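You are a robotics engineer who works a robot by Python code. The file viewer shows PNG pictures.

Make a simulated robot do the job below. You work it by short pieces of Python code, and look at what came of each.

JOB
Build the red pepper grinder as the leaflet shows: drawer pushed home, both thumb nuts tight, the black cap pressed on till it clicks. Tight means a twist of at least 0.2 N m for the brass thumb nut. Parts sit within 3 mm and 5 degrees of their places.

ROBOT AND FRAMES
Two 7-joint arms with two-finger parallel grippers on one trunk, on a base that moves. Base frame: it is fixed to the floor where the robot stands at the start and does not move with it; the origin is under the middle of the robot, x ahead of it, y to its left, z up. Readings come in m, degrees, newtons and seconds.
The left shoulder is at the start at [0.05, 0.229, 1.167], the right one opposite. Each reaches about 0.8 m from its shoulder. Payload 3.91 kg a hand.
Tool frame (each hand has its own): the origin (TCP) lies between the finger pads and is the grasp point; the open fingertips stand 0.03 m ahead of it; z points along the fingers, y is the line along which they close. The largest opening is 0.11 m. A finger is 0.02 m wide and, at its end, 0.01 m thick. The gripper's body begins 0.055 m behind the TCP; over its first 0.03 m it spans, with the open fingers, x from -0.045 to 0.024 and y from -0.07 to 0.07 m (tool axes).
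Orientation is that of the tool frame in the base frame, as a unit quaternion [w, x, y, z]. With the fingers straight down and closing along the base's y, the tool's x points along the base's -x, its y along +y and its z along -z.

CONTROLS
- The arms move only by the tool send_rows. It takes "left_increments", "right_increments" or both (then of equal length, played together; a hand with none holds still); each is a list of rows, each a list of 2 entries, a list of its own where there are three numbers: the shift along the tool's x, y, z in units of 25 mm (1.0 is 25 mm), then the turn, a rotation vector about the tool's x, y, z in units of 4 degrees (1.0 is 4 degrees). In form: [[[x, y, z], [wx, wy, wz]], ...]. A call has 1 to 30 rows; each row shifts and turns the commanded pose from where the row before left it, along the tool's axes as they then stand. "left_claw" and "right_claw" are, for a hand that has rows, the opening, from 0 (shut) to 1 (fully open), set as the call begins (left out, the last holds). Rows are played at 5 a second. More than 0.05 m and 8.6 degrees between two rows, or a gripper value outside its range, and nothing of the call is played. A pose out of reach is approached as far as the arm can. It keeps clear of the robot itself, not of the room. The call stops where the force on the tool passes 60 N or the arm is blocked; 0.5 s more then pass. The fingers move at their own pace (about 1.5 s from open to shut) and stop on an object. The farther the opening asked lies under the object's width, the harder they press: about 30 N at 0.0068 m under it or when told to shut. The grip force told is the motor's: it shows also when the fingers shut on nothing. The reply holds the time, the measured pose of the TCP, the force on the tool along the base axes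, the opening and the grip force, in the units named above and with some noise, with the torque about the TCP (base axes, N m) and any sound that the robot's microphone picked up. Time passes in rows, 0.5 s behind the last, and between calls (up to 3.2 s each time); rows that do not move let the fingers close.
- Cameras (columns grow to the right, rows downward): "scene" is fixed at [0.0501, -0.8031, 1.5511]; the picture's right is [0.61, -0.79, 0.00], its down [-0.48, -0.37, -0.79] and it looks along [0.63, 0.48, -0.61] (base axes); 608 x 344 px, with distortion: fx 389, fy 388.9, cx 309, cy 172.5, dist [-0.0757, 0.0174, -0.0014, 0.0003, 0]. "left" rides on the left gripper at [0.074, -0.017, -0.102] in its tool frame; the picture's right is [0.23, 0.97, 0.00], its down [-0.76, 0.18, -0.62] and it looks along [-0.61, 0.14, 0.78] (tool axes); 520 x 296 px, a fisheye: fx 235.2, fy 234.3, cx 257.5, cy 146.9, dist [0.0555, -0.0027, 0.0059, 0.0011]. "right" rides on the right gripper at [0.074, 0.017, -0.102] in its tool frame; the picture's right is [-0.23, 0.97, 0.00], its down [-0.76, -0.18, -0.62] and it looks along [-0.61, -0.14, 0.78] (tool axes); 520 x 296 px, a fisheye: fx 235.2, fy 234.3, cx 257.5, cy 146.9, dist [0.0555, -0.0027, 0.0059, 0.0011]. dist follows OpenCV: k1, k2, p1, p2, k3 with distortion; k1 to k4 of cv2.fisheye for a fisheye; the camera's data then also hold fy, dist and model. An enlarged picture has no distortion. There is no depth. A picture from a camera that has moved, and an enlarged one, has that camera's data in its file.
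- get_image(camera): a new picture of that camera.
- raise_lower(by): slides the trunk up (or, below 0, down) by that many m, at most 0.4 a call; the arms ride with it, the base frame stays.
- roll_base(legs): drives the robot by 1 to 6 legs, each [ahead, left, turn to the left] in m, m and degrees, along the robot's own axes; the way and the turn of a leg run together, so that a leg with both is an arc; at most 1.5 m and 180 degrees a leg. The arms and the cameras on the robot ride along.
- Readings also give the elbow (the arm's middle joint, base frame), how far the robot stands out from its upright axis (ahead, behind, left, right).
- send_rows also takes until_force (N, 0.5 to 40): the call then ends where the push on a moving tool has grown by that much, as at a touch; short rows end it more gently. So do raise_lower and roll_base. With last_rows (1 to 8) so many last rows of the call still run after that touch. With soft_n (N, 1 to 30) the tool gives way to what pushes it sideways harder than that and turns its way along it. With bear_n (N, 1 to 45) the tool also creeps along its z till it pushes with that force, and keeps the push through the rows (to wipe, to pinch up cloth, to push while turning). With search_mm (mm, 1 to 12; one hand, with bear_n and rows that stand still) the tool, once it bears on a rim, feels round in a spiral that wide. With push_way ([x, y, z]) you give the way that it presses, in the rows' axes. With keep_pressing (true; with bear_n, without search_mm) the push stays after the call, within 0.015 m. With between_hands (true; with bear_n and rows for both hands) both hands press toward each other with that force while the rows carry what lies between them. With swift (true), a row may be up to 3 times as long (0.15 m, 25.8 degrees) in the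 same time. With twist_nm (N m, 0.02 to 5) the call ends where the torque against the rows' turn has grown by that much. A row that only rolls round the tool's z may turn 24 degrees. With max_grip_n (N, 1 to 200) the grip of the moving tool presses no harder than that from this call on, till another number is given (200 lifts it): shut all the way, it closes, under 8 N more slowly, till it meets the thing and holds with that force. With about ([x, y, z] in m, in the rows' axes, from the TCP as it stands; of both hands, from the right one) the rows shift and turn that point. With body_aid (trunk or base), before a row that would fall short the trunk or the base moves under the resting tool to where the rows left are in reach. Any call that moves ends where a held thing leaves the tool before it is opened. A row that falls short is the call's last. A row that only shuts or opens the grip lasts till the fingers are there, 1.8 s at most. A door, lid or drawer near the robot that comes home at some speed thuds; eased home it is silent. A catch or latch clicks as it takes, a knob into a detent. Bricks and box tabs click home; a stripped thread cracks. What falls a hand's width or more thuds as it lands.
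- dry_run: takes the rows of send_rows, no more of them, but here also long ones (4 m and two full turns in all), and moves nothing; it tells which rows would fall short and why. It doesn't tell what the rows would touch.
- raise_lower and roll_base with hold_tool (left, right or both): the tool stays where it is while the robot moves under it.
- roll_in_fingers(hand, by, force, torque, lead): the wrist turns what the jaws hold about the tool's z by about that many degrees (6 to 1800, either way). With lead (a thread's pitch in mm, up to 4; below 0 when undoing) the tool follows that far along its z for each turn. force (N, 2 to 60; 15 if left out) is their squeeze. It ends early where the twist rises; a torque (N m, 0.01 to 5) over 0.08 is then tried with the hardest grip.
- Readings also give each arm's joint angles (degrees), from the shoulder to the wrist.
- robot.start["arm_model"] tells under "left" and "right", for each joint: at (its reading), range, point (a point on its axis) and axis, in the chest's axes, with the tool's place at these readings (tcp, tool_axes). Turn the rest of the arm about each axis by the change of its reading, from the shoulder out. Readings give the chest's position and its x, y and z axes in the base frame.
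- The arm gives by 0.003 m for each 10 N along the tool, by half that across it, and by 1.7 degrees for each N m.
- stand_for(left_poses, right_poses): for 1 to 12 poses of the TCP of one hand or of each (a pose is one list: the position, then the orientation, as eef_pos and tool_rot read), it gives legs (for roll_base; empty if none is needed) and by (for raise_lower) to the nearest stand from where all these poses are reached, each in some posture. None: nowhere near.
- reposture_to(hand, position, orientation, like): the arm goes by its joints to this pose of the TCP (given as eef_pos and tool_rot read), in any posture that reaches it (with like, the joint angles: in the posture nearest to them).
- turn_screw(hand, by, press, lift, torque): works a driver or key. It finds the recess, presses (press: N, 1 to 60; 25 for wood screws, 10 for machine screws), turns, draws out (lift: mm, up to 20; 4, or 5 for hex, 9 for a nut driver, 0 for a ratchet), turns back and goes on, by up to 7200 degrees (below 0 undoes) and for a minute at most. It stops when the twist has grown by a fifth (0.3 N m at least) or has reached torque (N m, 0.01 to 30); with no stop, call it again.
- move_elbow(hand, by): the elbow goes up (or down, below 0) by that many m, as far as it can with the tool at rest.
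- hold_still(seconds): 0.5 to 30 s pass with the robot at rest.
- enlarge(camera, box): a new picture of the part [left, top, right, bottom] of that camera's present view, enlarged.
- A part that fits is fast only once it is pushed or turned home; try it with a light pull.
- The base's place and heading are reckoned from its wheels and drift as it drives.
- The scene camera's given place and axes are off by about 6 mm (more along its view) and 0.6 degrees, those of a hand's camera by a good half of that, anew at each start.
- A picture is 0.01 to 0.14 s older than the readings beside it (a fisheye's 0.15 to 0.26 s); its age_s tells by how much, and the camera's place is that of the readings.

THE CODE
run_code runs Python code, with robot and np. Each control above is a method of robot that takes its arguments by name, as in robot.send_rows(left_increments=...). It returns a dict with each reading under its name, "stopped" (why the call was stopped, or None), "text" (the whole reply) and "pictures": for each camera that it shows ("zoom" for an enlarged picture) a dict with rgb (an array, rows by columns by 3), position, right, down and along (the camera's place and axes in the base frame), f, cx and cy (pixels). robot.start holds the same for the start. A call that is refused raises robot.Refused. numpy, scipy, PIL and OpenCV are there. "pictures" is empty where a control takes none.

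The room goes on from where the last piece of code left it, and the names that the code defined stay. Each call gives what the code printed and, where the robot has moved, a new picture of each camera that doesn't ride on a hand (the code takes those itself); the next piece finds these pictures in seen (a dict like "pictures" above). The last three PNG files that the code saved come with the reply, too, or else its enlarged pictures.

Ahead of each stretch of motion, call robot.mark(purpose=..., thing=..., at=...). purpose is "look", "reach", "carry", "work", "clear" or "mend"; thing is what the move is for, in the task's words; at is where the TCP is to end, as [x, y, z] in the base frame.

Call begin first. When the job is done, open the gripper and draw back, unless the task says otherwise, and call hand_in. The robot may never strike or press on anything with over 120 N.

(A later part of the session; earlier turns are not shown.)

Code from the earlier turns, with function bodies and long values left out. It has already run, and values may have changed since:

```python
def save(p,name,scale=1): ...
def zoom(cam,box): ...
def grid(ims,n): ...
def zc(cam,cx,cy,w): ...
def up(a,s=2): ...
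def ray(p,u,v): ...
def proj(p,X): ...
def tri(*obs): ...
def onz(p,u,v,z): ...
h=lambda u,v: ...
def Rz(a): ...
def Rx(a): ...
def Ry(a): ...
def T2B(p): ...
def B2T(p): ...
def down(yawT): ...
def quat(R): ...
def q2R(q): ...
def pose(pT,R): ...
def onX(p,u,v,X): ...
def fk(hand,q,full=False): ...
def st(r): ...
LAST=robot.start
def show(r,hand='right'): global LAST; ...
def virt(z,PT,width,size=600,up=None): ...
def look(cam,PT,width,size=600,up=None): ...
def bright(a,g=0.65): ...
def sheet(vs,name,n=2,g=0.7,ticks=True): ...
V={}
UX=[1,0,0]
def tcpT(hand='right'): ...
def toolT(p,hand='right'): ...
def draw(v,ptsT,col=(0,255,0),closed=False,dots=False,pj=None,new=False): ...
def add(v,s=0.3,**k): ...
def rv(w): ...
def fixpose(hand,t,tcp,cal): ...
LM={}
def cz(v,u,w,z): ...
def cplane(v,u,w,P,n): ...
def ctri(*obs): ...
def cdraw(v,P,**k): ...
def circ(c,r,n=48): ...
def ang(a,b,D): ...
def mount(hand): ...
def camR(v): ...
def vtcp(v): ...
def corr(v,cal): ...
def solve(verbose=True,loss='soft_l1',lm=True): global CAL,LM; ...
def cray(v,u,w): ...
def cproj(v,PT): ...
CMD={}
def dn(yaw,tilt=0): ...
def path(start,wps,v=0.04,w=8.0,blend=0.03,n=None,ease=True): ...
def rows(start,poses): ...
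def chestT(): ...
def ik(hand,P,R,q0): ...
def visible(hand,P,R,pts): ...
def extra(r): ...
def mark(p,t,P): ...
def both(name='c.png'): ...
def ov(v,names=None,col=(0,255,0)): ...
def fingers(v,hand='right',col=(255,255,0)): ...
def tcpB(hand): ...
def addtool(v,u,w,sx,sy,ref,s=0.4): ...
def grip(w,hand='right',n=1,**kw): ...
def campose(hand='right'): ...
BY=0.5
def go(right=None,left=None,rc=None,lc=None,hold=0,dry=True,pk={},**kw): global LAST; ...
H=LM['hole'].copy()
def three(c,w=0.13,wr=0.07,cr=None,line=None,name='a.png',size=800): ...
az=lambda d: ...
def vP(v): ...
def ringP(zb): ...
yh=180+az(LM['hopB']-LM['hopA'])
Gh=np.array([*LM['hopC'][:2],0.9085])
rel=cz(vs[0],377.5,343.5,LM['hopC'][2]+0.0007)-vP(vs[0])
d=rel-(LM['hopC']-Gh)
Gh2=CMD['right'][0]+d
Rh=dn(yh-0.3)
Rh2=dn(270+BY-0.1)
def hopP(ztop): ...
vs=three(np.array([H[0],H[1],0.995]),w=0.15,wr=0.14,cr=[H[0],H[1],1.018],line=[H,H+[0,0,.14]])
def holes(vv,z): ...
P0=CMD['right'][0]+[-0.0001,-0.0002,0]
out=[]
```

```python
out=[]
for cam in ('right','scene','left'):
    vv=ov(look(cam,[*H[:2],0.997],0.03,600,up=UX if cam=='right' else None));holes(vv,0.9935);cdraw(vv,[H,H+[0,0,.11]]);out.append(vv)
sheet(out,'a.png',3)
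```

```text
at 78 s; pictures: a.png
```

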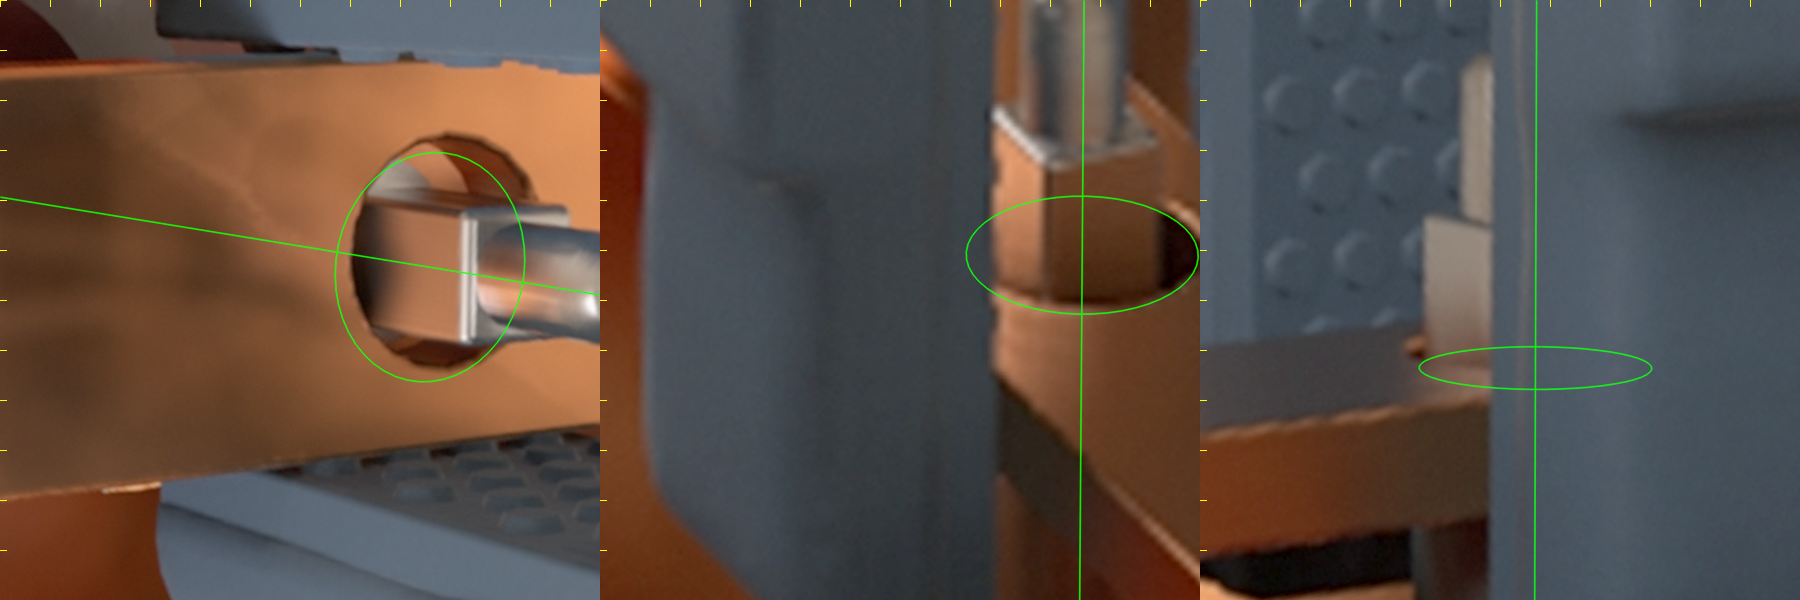

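```python
P0=CMD['right'][0]+[-0.0006,0.0003,0]
r=go(right=[(P0+[0,0,0.0004],Rh2),(P0+[0,0,-0.004],Rh2),(P0+[-0.0001,-0.0005,-0.010],Rh2),(P0+[-0.0002,-0.0006,-0.035],Rh2)],pk=dict(v=0.002,blend=0.0002),until_force=4)
def hopviews(z):
    out=[]
    for cam in ('scene','left'):
        for n in ('postL','postR'):
            vv=ov(look(cam,[*LM[n][:2],0.968],0.05,500));holes(vv,z);out.append(vv)
        vv=ov(look(cam,[*H[:2],0.93],0.07,500));cdraw(vv,[H,H+[0,0,.1]]);out.append(vv)
    for n in ('postL','postR','hole'):
        vv=ov(look('right',[*LM[n][:2],z],0.035,500,up=UX));holes(vv,z);out.append(vv)
    sheet(out,'a.png',3);return out
hv=hopviews(CMD['right'][0][2]-0.0172)
```

```text
t 79.8 stopped stopped in row 4 (right hand): the force on the tool changed by as much as was asked; the commanded pose now lies on the row's line, as far along as the tool got | T pos [0.8069 0.1259 1.0103] z [ 0.  0. -1.] yaw -89.66 open 0.0195 grip 30.0 F [ 0.  -1.1 -0.6] M [-0.02  0.    0.05] q [-58.5, 136.5, 48.7, 88.5, -66.3, 73.6, -21.7]
   rows 20 err mm [ 1.6  1.4 34.7] deg [ 0.    0.   -0.06] chest z 1.1663
   cam-tcp [0.8072 0.126  1.0108] vs cmd [1.1 1.1 0.2] [ 0.09  0.03 -0.15]
   >> stopped in row 4 (right hand): the force on the tool changed by as much as was asked; the commanded pose now lies on the row's line, as far along as the tool got
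at 80 s; pictures: scene, a.png
```

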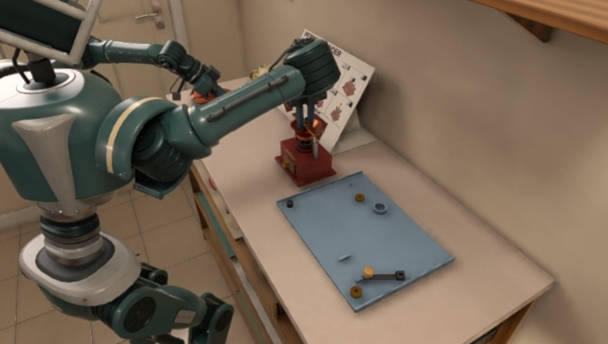

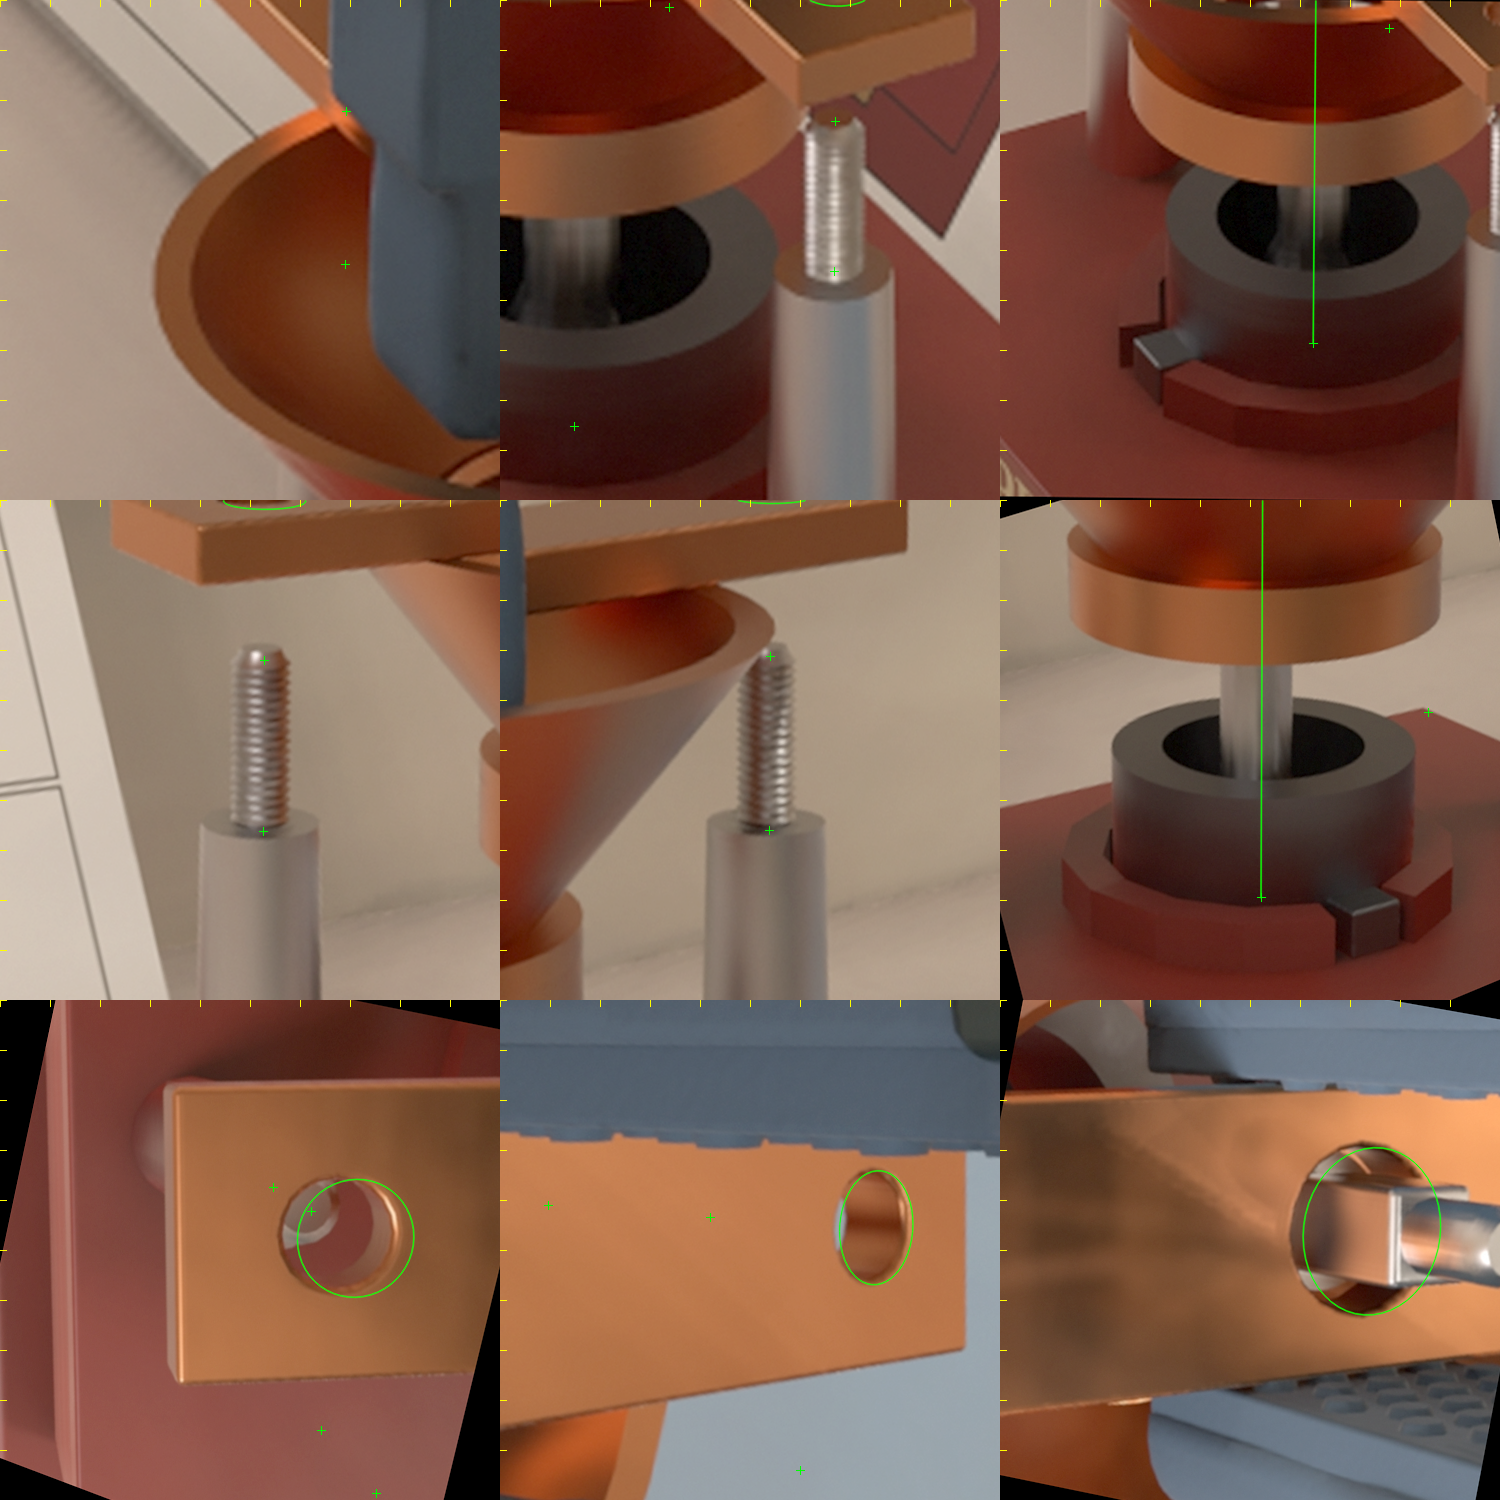

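```python
out=[]
for cam,c in (('right',1.0),('scene',0.999),('left',0.995)):
    vv=ov(look(cam,[*H[:2],c],0.035,800,up=UX if cam=='right' else None));cdraw(vv,[H,H+[0,0,.11]]);out.append(vv)
out.append(ov(look('left',[*H[:2],0.975],0.15,800)));holes(out[-1],0.9925)
sheet(out,'a.png',2)
```

```text
at 80 s; pictures: a.png
```

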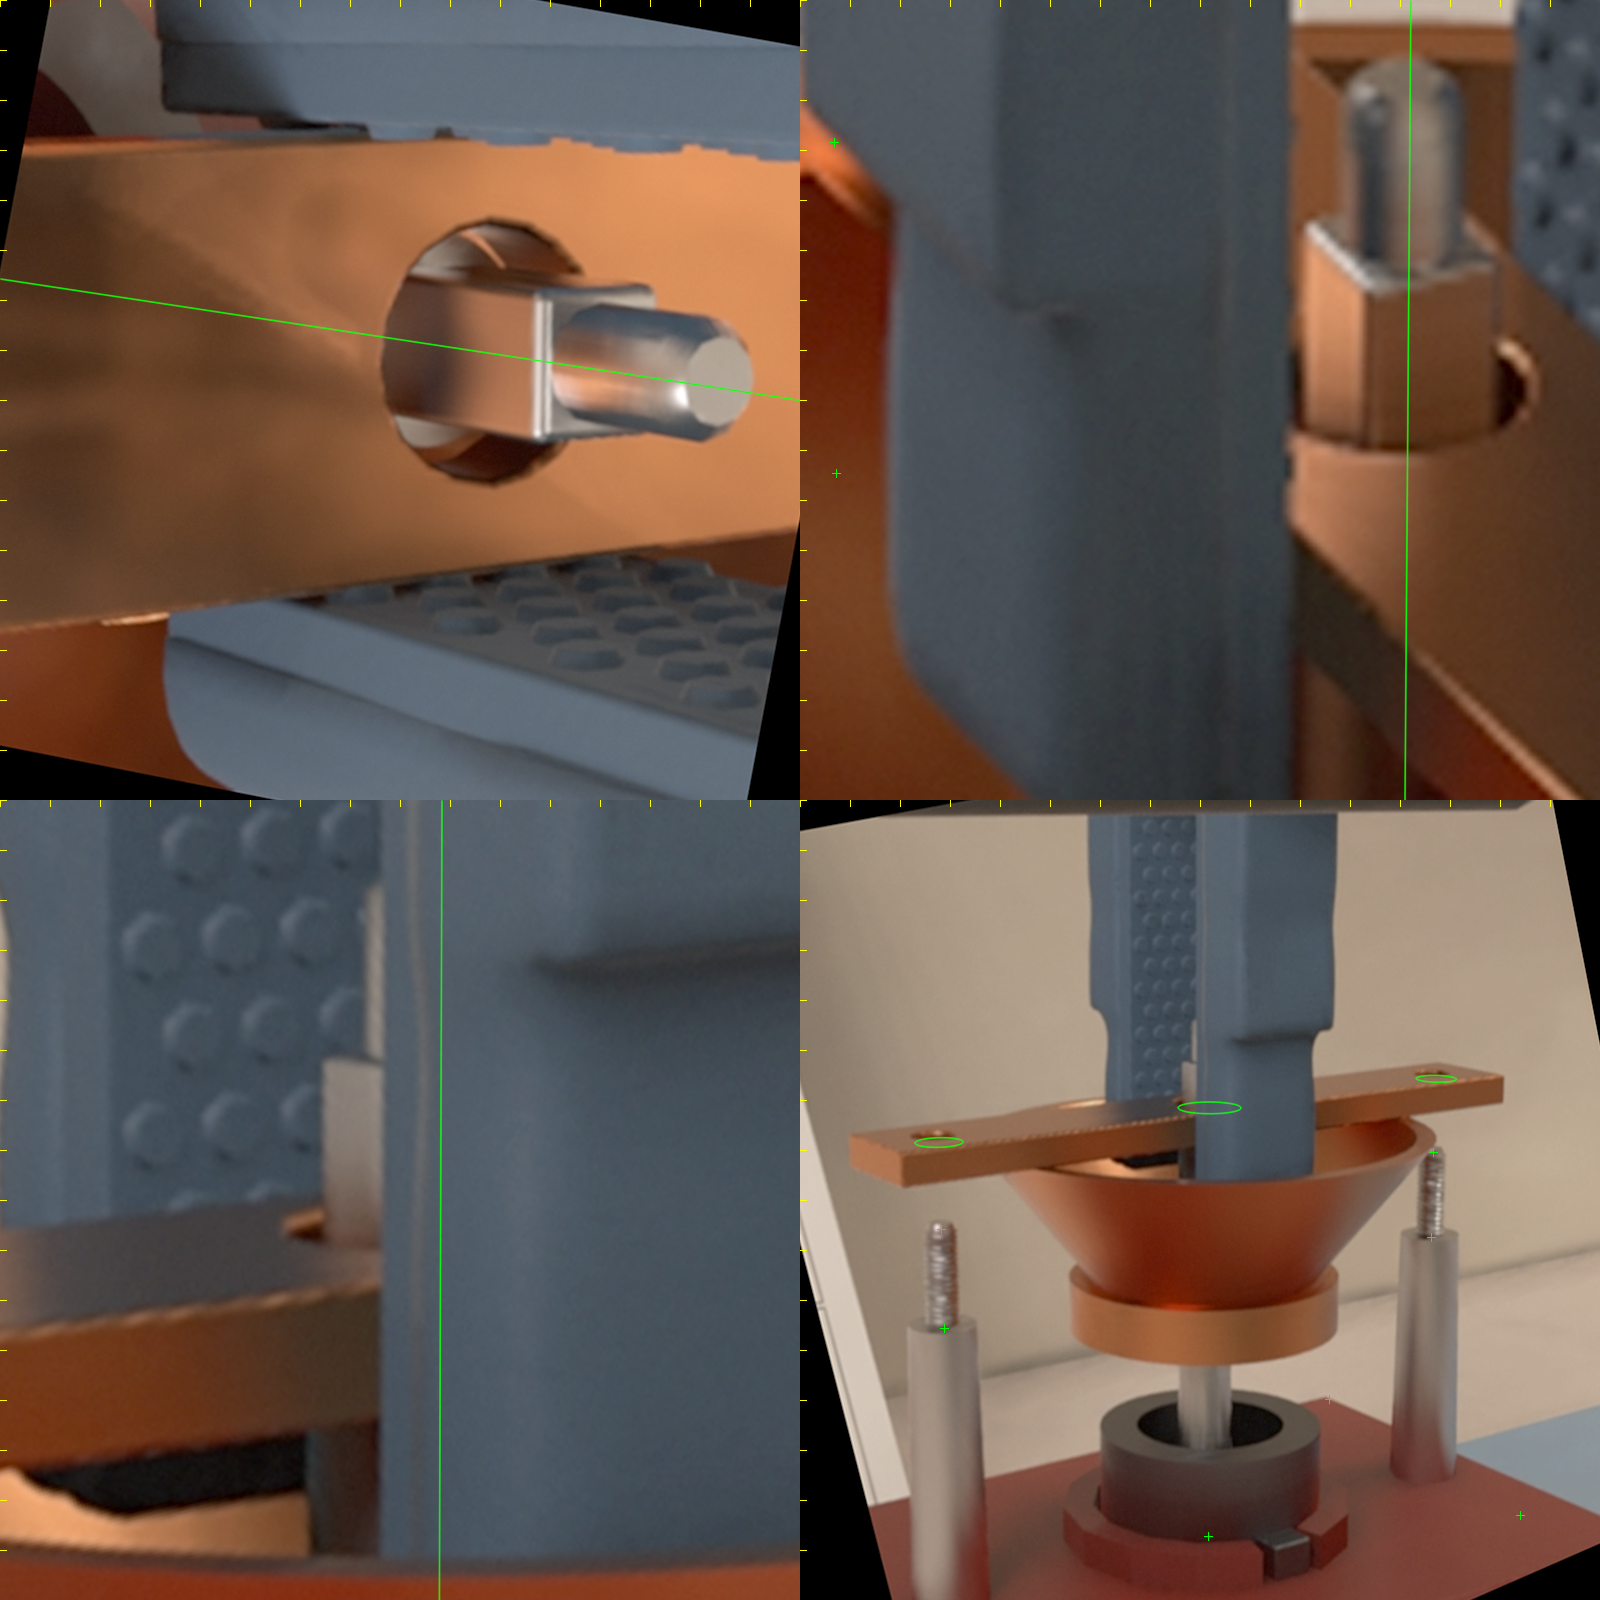

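```python
P1=np.array([P0[0],P0[1]-0.0005,CMD['right'][0][2]])
print(CMD['right'][0],P0)
CMD['right']=(np.array([P0[0],P0[1],CMD['right'][0][2]]),Rh2)
r=go(right=[(P1+[0,0,0.001],Rh2)])
r=go(right=[(P1+[0,0,-0.004],Rh2),(P1+[0,-0.0002,-0.010],Rh2),(P1+[0,-0.0002,-0.035],Rh2)],pk=dict(v=0.0015,blend=0.0002),until_force=4)
hv=hopviews(CMD['right'][0][2]-0.0172)
```

```text
[0.8061 0.1248 1.0106] [0.8055 0.1251 1.0106]
t 80.2 stopped None | T pos [0.8055 0.1253 1.0127] z [ 0.  0. -1.] yaw -89.66 open 0.0195 grip 29.9 F [-1.  -0.3 -1.4] M [0.02 0.04 0.01] q [-58.2, 136.3, 48.7, 88.7, -66.2, 73.8, -21.6]
   rows 1 err mm [0.  0.7 1.1] deg [ 0.    0.   -0.06] chest z 1.1663
   cam-tcp [0.8078 0.1253 1.0118] vs cmd [2.3 0.6 0.2] [-0.02 -0.02 -0.03]
t 81.6 stopped stopped in row 4 (right hand): the force on the tool changed by as much as was asked; the commanded pose now lies on the row's line, as far along as the tool got | T pos [0.8075 0.1245 1.0115] z [ 0.  0. -1.] yaw -89.66 open 0.0195 grip 29.7 F [ 0.   0.2 -0.5] M [ 0.01 -0.01 -0.03] q [-58.3, 136.4, 48.5, 88.5, -66.2, 73.6, -21.8]
   rows 26 err mm [ 2.   0.1 35.9] deg [ 0.    0.   -0.06] chest z 1.1663
   cam-tcp [0.8083 0.1244 1.0121] vs cmd [ 2.8 -0.2  0.6] [ 0.09  0.08 -0.14]
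   >> stopped in row 4 (right hand): the force on the tool changed by as much as was asked; the commanded pose now lies on the row's line, as far along as the tool got
at 82 s; pictures: scene, a.png
```

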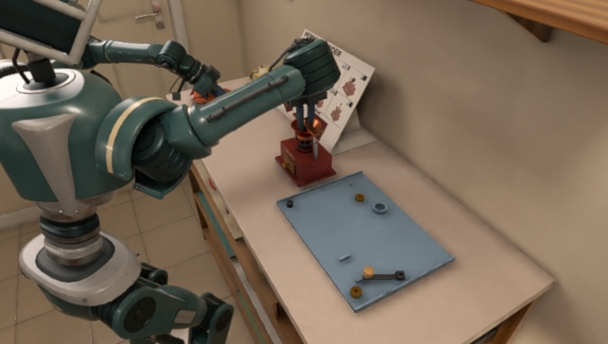

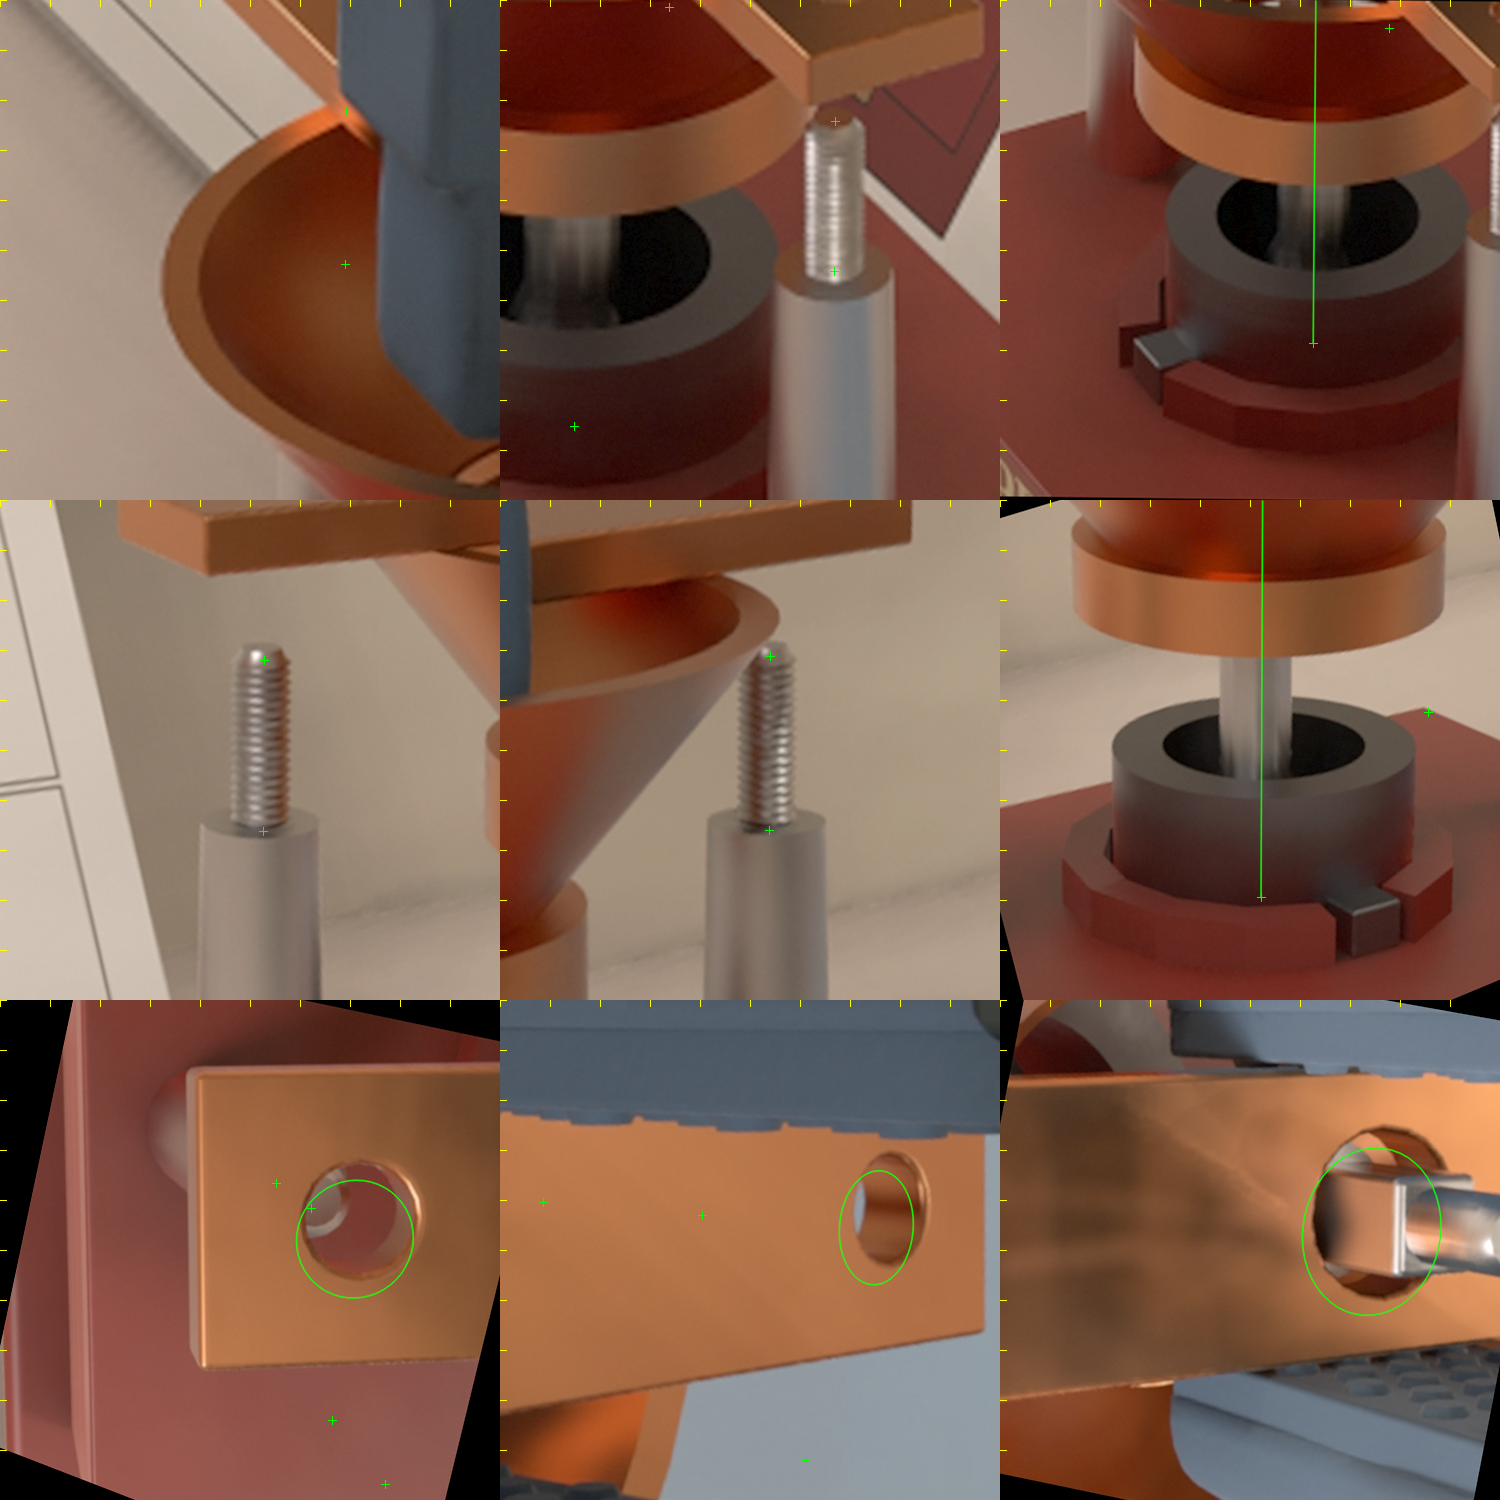

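```python
def cviews():
    out=[]
    for cam,c in (('right',1.0),('scene',0.999),('left',0.995)):
        vv=ov(look(cam,[*H[:2],c],0.035,600,up=UX if cam=='right' else None));cdraw(vv,[H,H+[0,0,.11]]);out.append(vv)
    return out
o1=cviews()
P1=CMD['right'][0]+[-0.0003,0.0004,-0.0003]
r=go(right=[(P1,Rh2)],hold=2)
o2=cviews()
sheet(o1+o2,'a.png',3)
```

```text
t 82.2 stopped None | T pos [0.8076 0.1245 1.0115] z [ 0.  0. -1.] yaw -89.66 open 0.0195 grip 30.2 F [0.4 0.1 0.3] M [-0.02  0.    0.02] q [-58.3, 136.4, 48.5, 88.5, -66.2, 73.6, -21.8]
   rows 1 err mm [ 2.4 -0.5  0.3] deg [ 0.    0.   -0.06] chest z 1.1663
   cam-tcp [0.8084 0.1245 1.0121] vs cmd [ 3.2 -0.5  0.9] [ 0.08  0.07 -0.14]
at 82 s; pictures: scene, a.png
```

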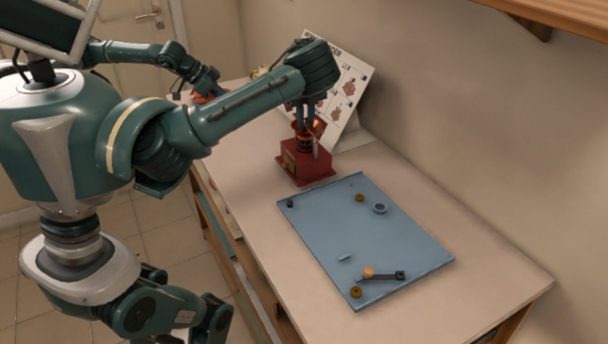

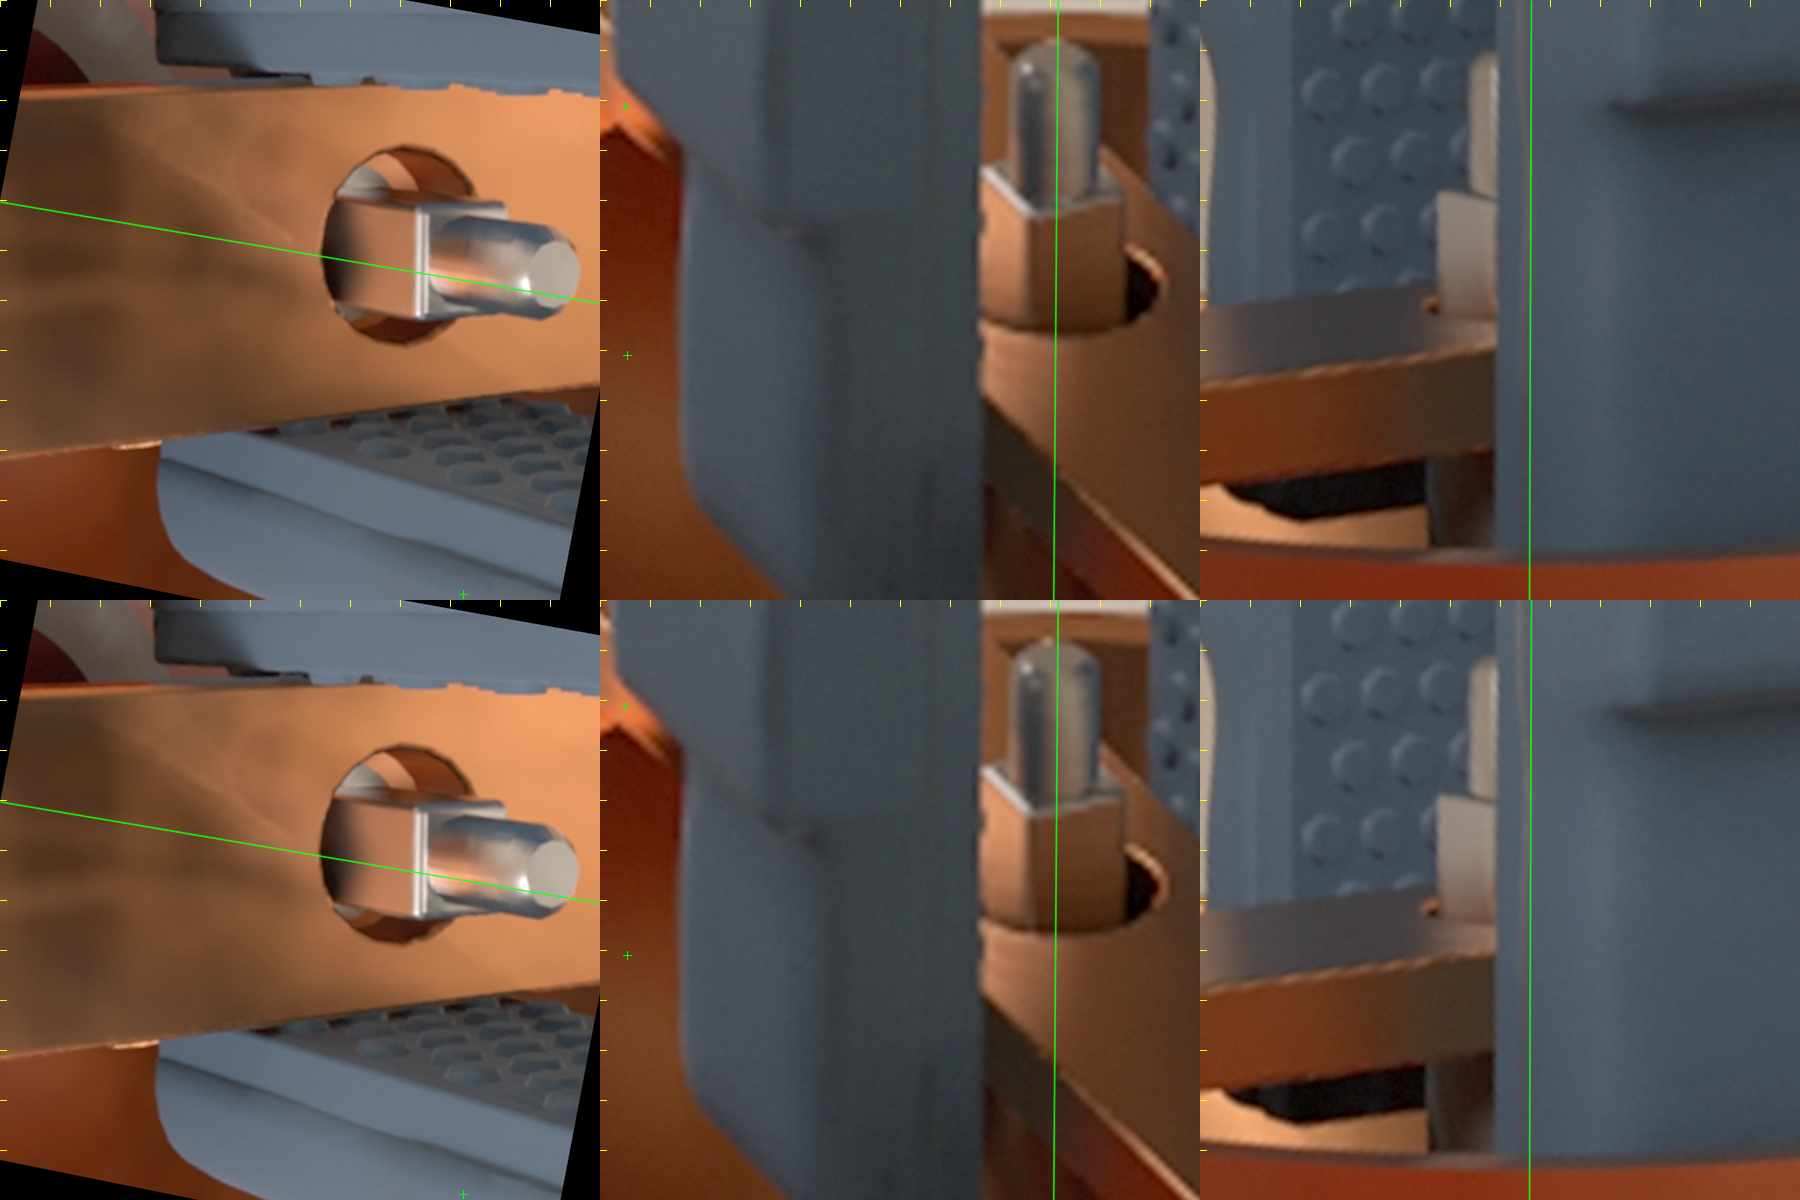

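```python
P1=CMD['right'][0]+[-0.0002,0.0006,-0.0003]
r=go(right=[(P1,Rh2)],hold=2)
o2=cviews()
sheet(o2,'a.png',3)
```

```text
t 83.0 stopped None | T pos [0.8065 0.1244 1.0114] z [ 0.  0. -1.] yaw -89.66 open 0.0195 grip 29.6 F [ 0.4 -0.1 -2.1] M [ 0.04  0.01 -0.04] q [-58.3, 136.5, 48.5, 88.7, -66.2, 73.5, -21.6]
   rows 1 err mm [ 1.5 -1.2  0.5] deg [ 0.    0.   -0.06] chest z 1.1663
   cam-tcp [0.8072 0.1258 1.0121] vs cmd [2.2 0.2 1.2] [0.04 0.01 0.07]
at 83 s; pictures: scene, a.png
```

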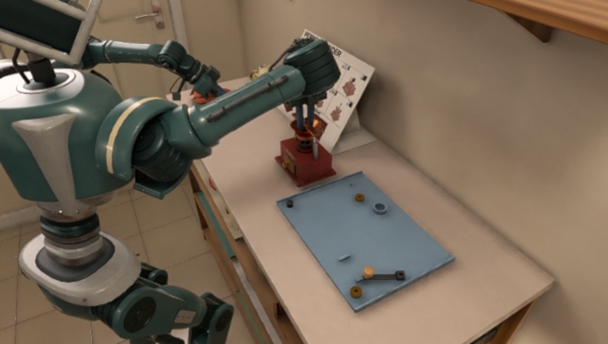

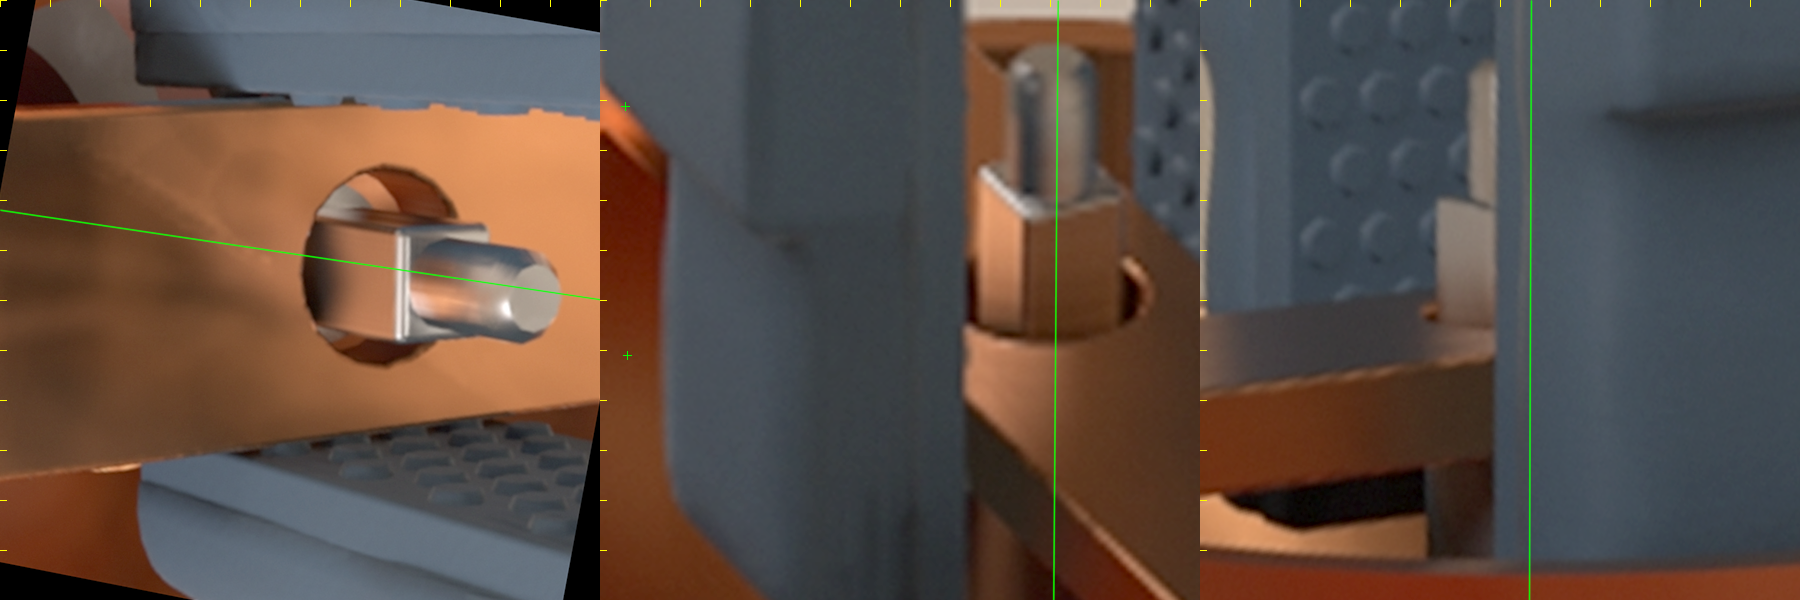

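```python
def wait(s=0.5):
    r=robot.hold_still(seconds=s);show(r);extra(r);return r
r=wait(1.0)
o3=cviews()
sheet(o2+o3,'a.png',3)
```

```text
t 84.0 stopped None | T pos [0.8064 0.1245 1.0115] z [ 0.  0. -1.] yaw -89.66 open 0.0195 grip 30.2 F [-0.1 -0.6 -2.1] M [ 0.01 -0.01  0.03] q [-58.3, 136.5, 48.5, 88.7, -66.2, 73.5, -21.6]
at 84 s; pictures: scene, a.png
```

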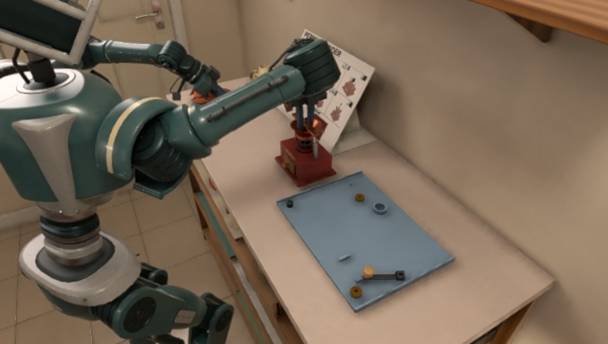

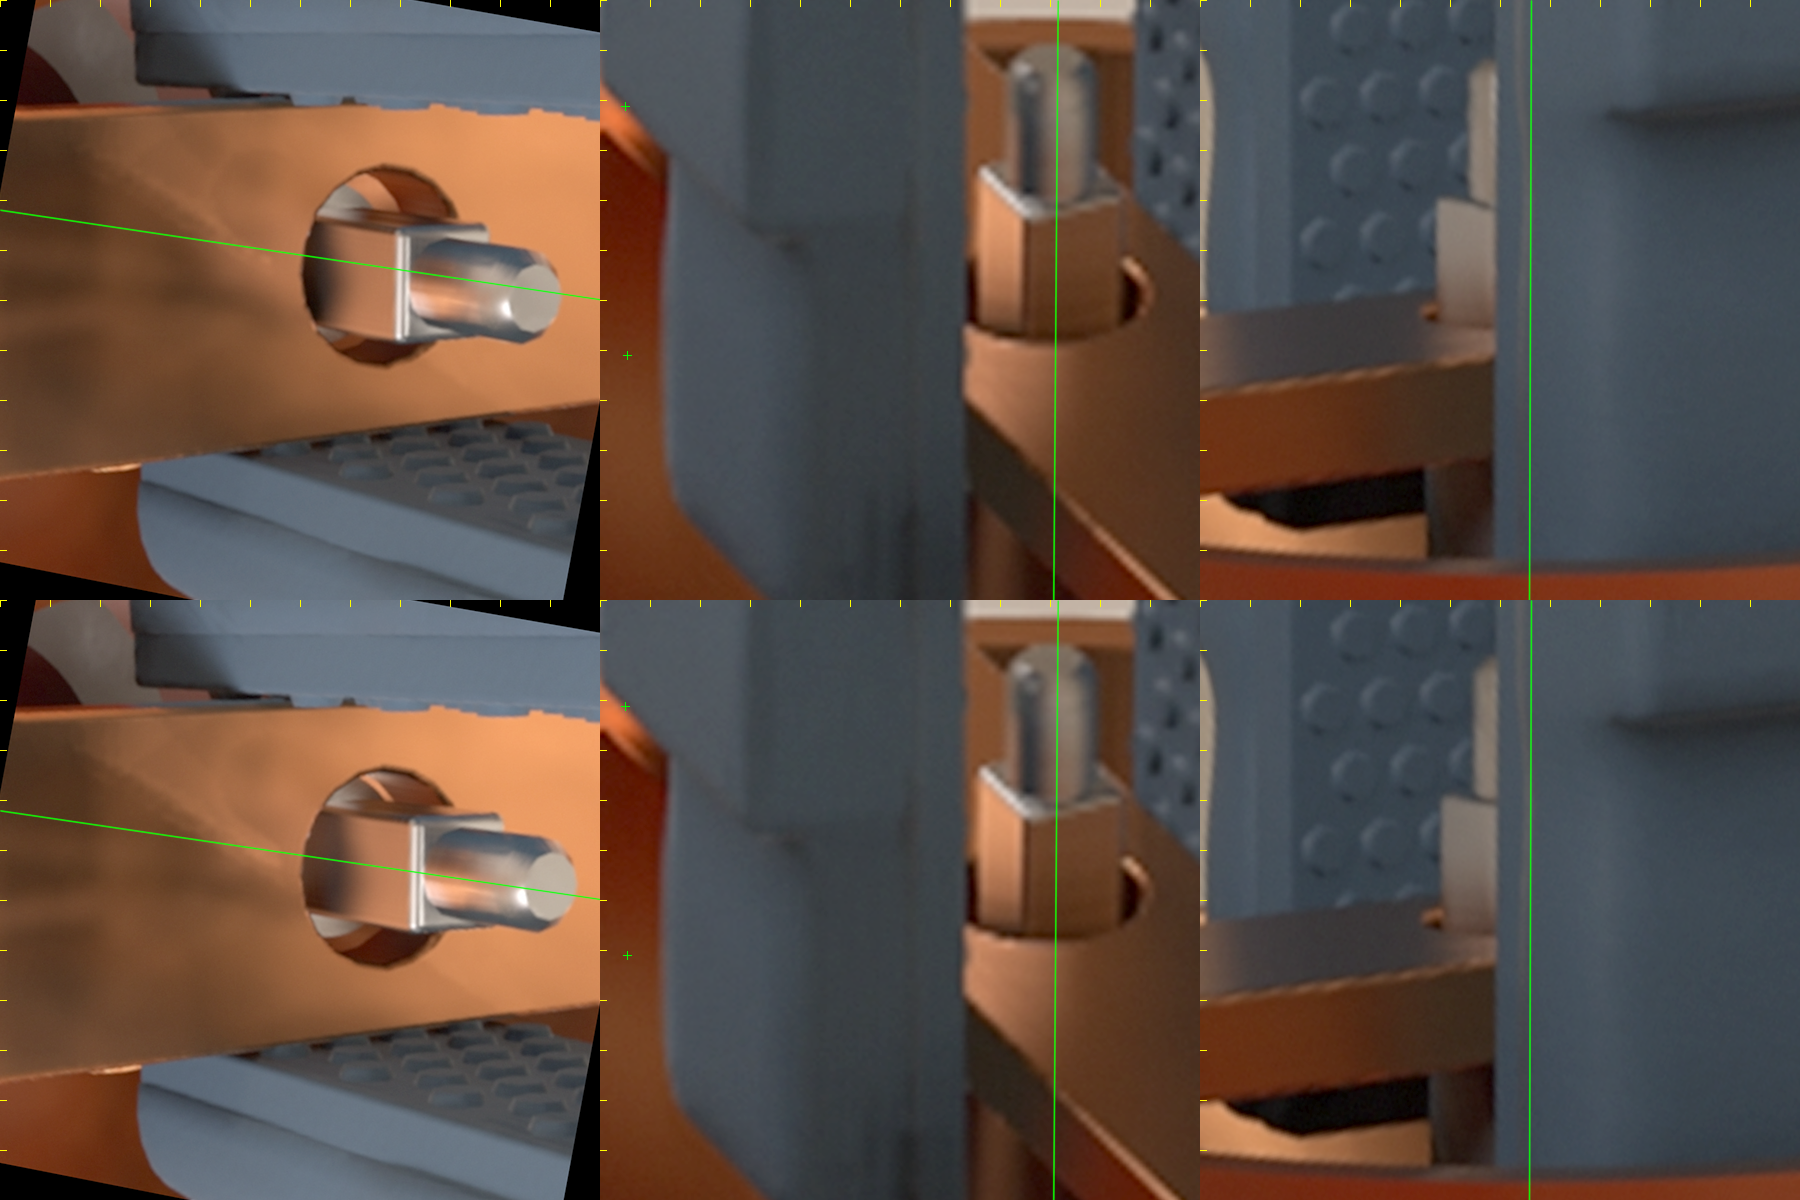

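```python
P1=CMD['right'][0]
r=go(right=[(P1+[0,0,-0.004],Rh2),(P1+[0.0003,-0.0005,-0.010],Rh2),(P1+[0.0005,-0.0008,-0.035],Rh2)],pk=dict(v=0.0015,blend=0.0002),until_force=5)
hv=hopviews(CMD['right'][0][2]-0.0172)
if CMD['right'][0][2]>1.005: sheet(cviews(),'b.png',3)
```

```text
t 89.0 stopped stopped in row 22 (right hand): the force on the tool changed by as much as was asked; the commanded pose now lies on the row's line, as far along as the tool got | T pos [0.8063 0.1256 0.9843] z [ 0.  0. -1.] yaw -89.66 open 0.0195 grip 29.7 F [ 0.  -0.1  0.4] M [ 0.   -0.01  0.  ] q [-60.8, 136.8, 47.0, 89.0, -67.4, 69.9, -21.2]
   rows 25 err mm [0.8 0.8 8.4] deg [ 0.    0.   -0.06] chest z 1.1663
   cam-tcp [0.8072 0.1238 0.9836] vs cmd [ 1.8 -1.1 -0.7] [ 0.03 -0.1  -0.12]
   >> stopped in row 22 (right hand): the force on the tool changed by as much as was asked; the commanded pose now lies on the row's line, as far along as the tool got
at 89 s; pictures: scene, a.png
```

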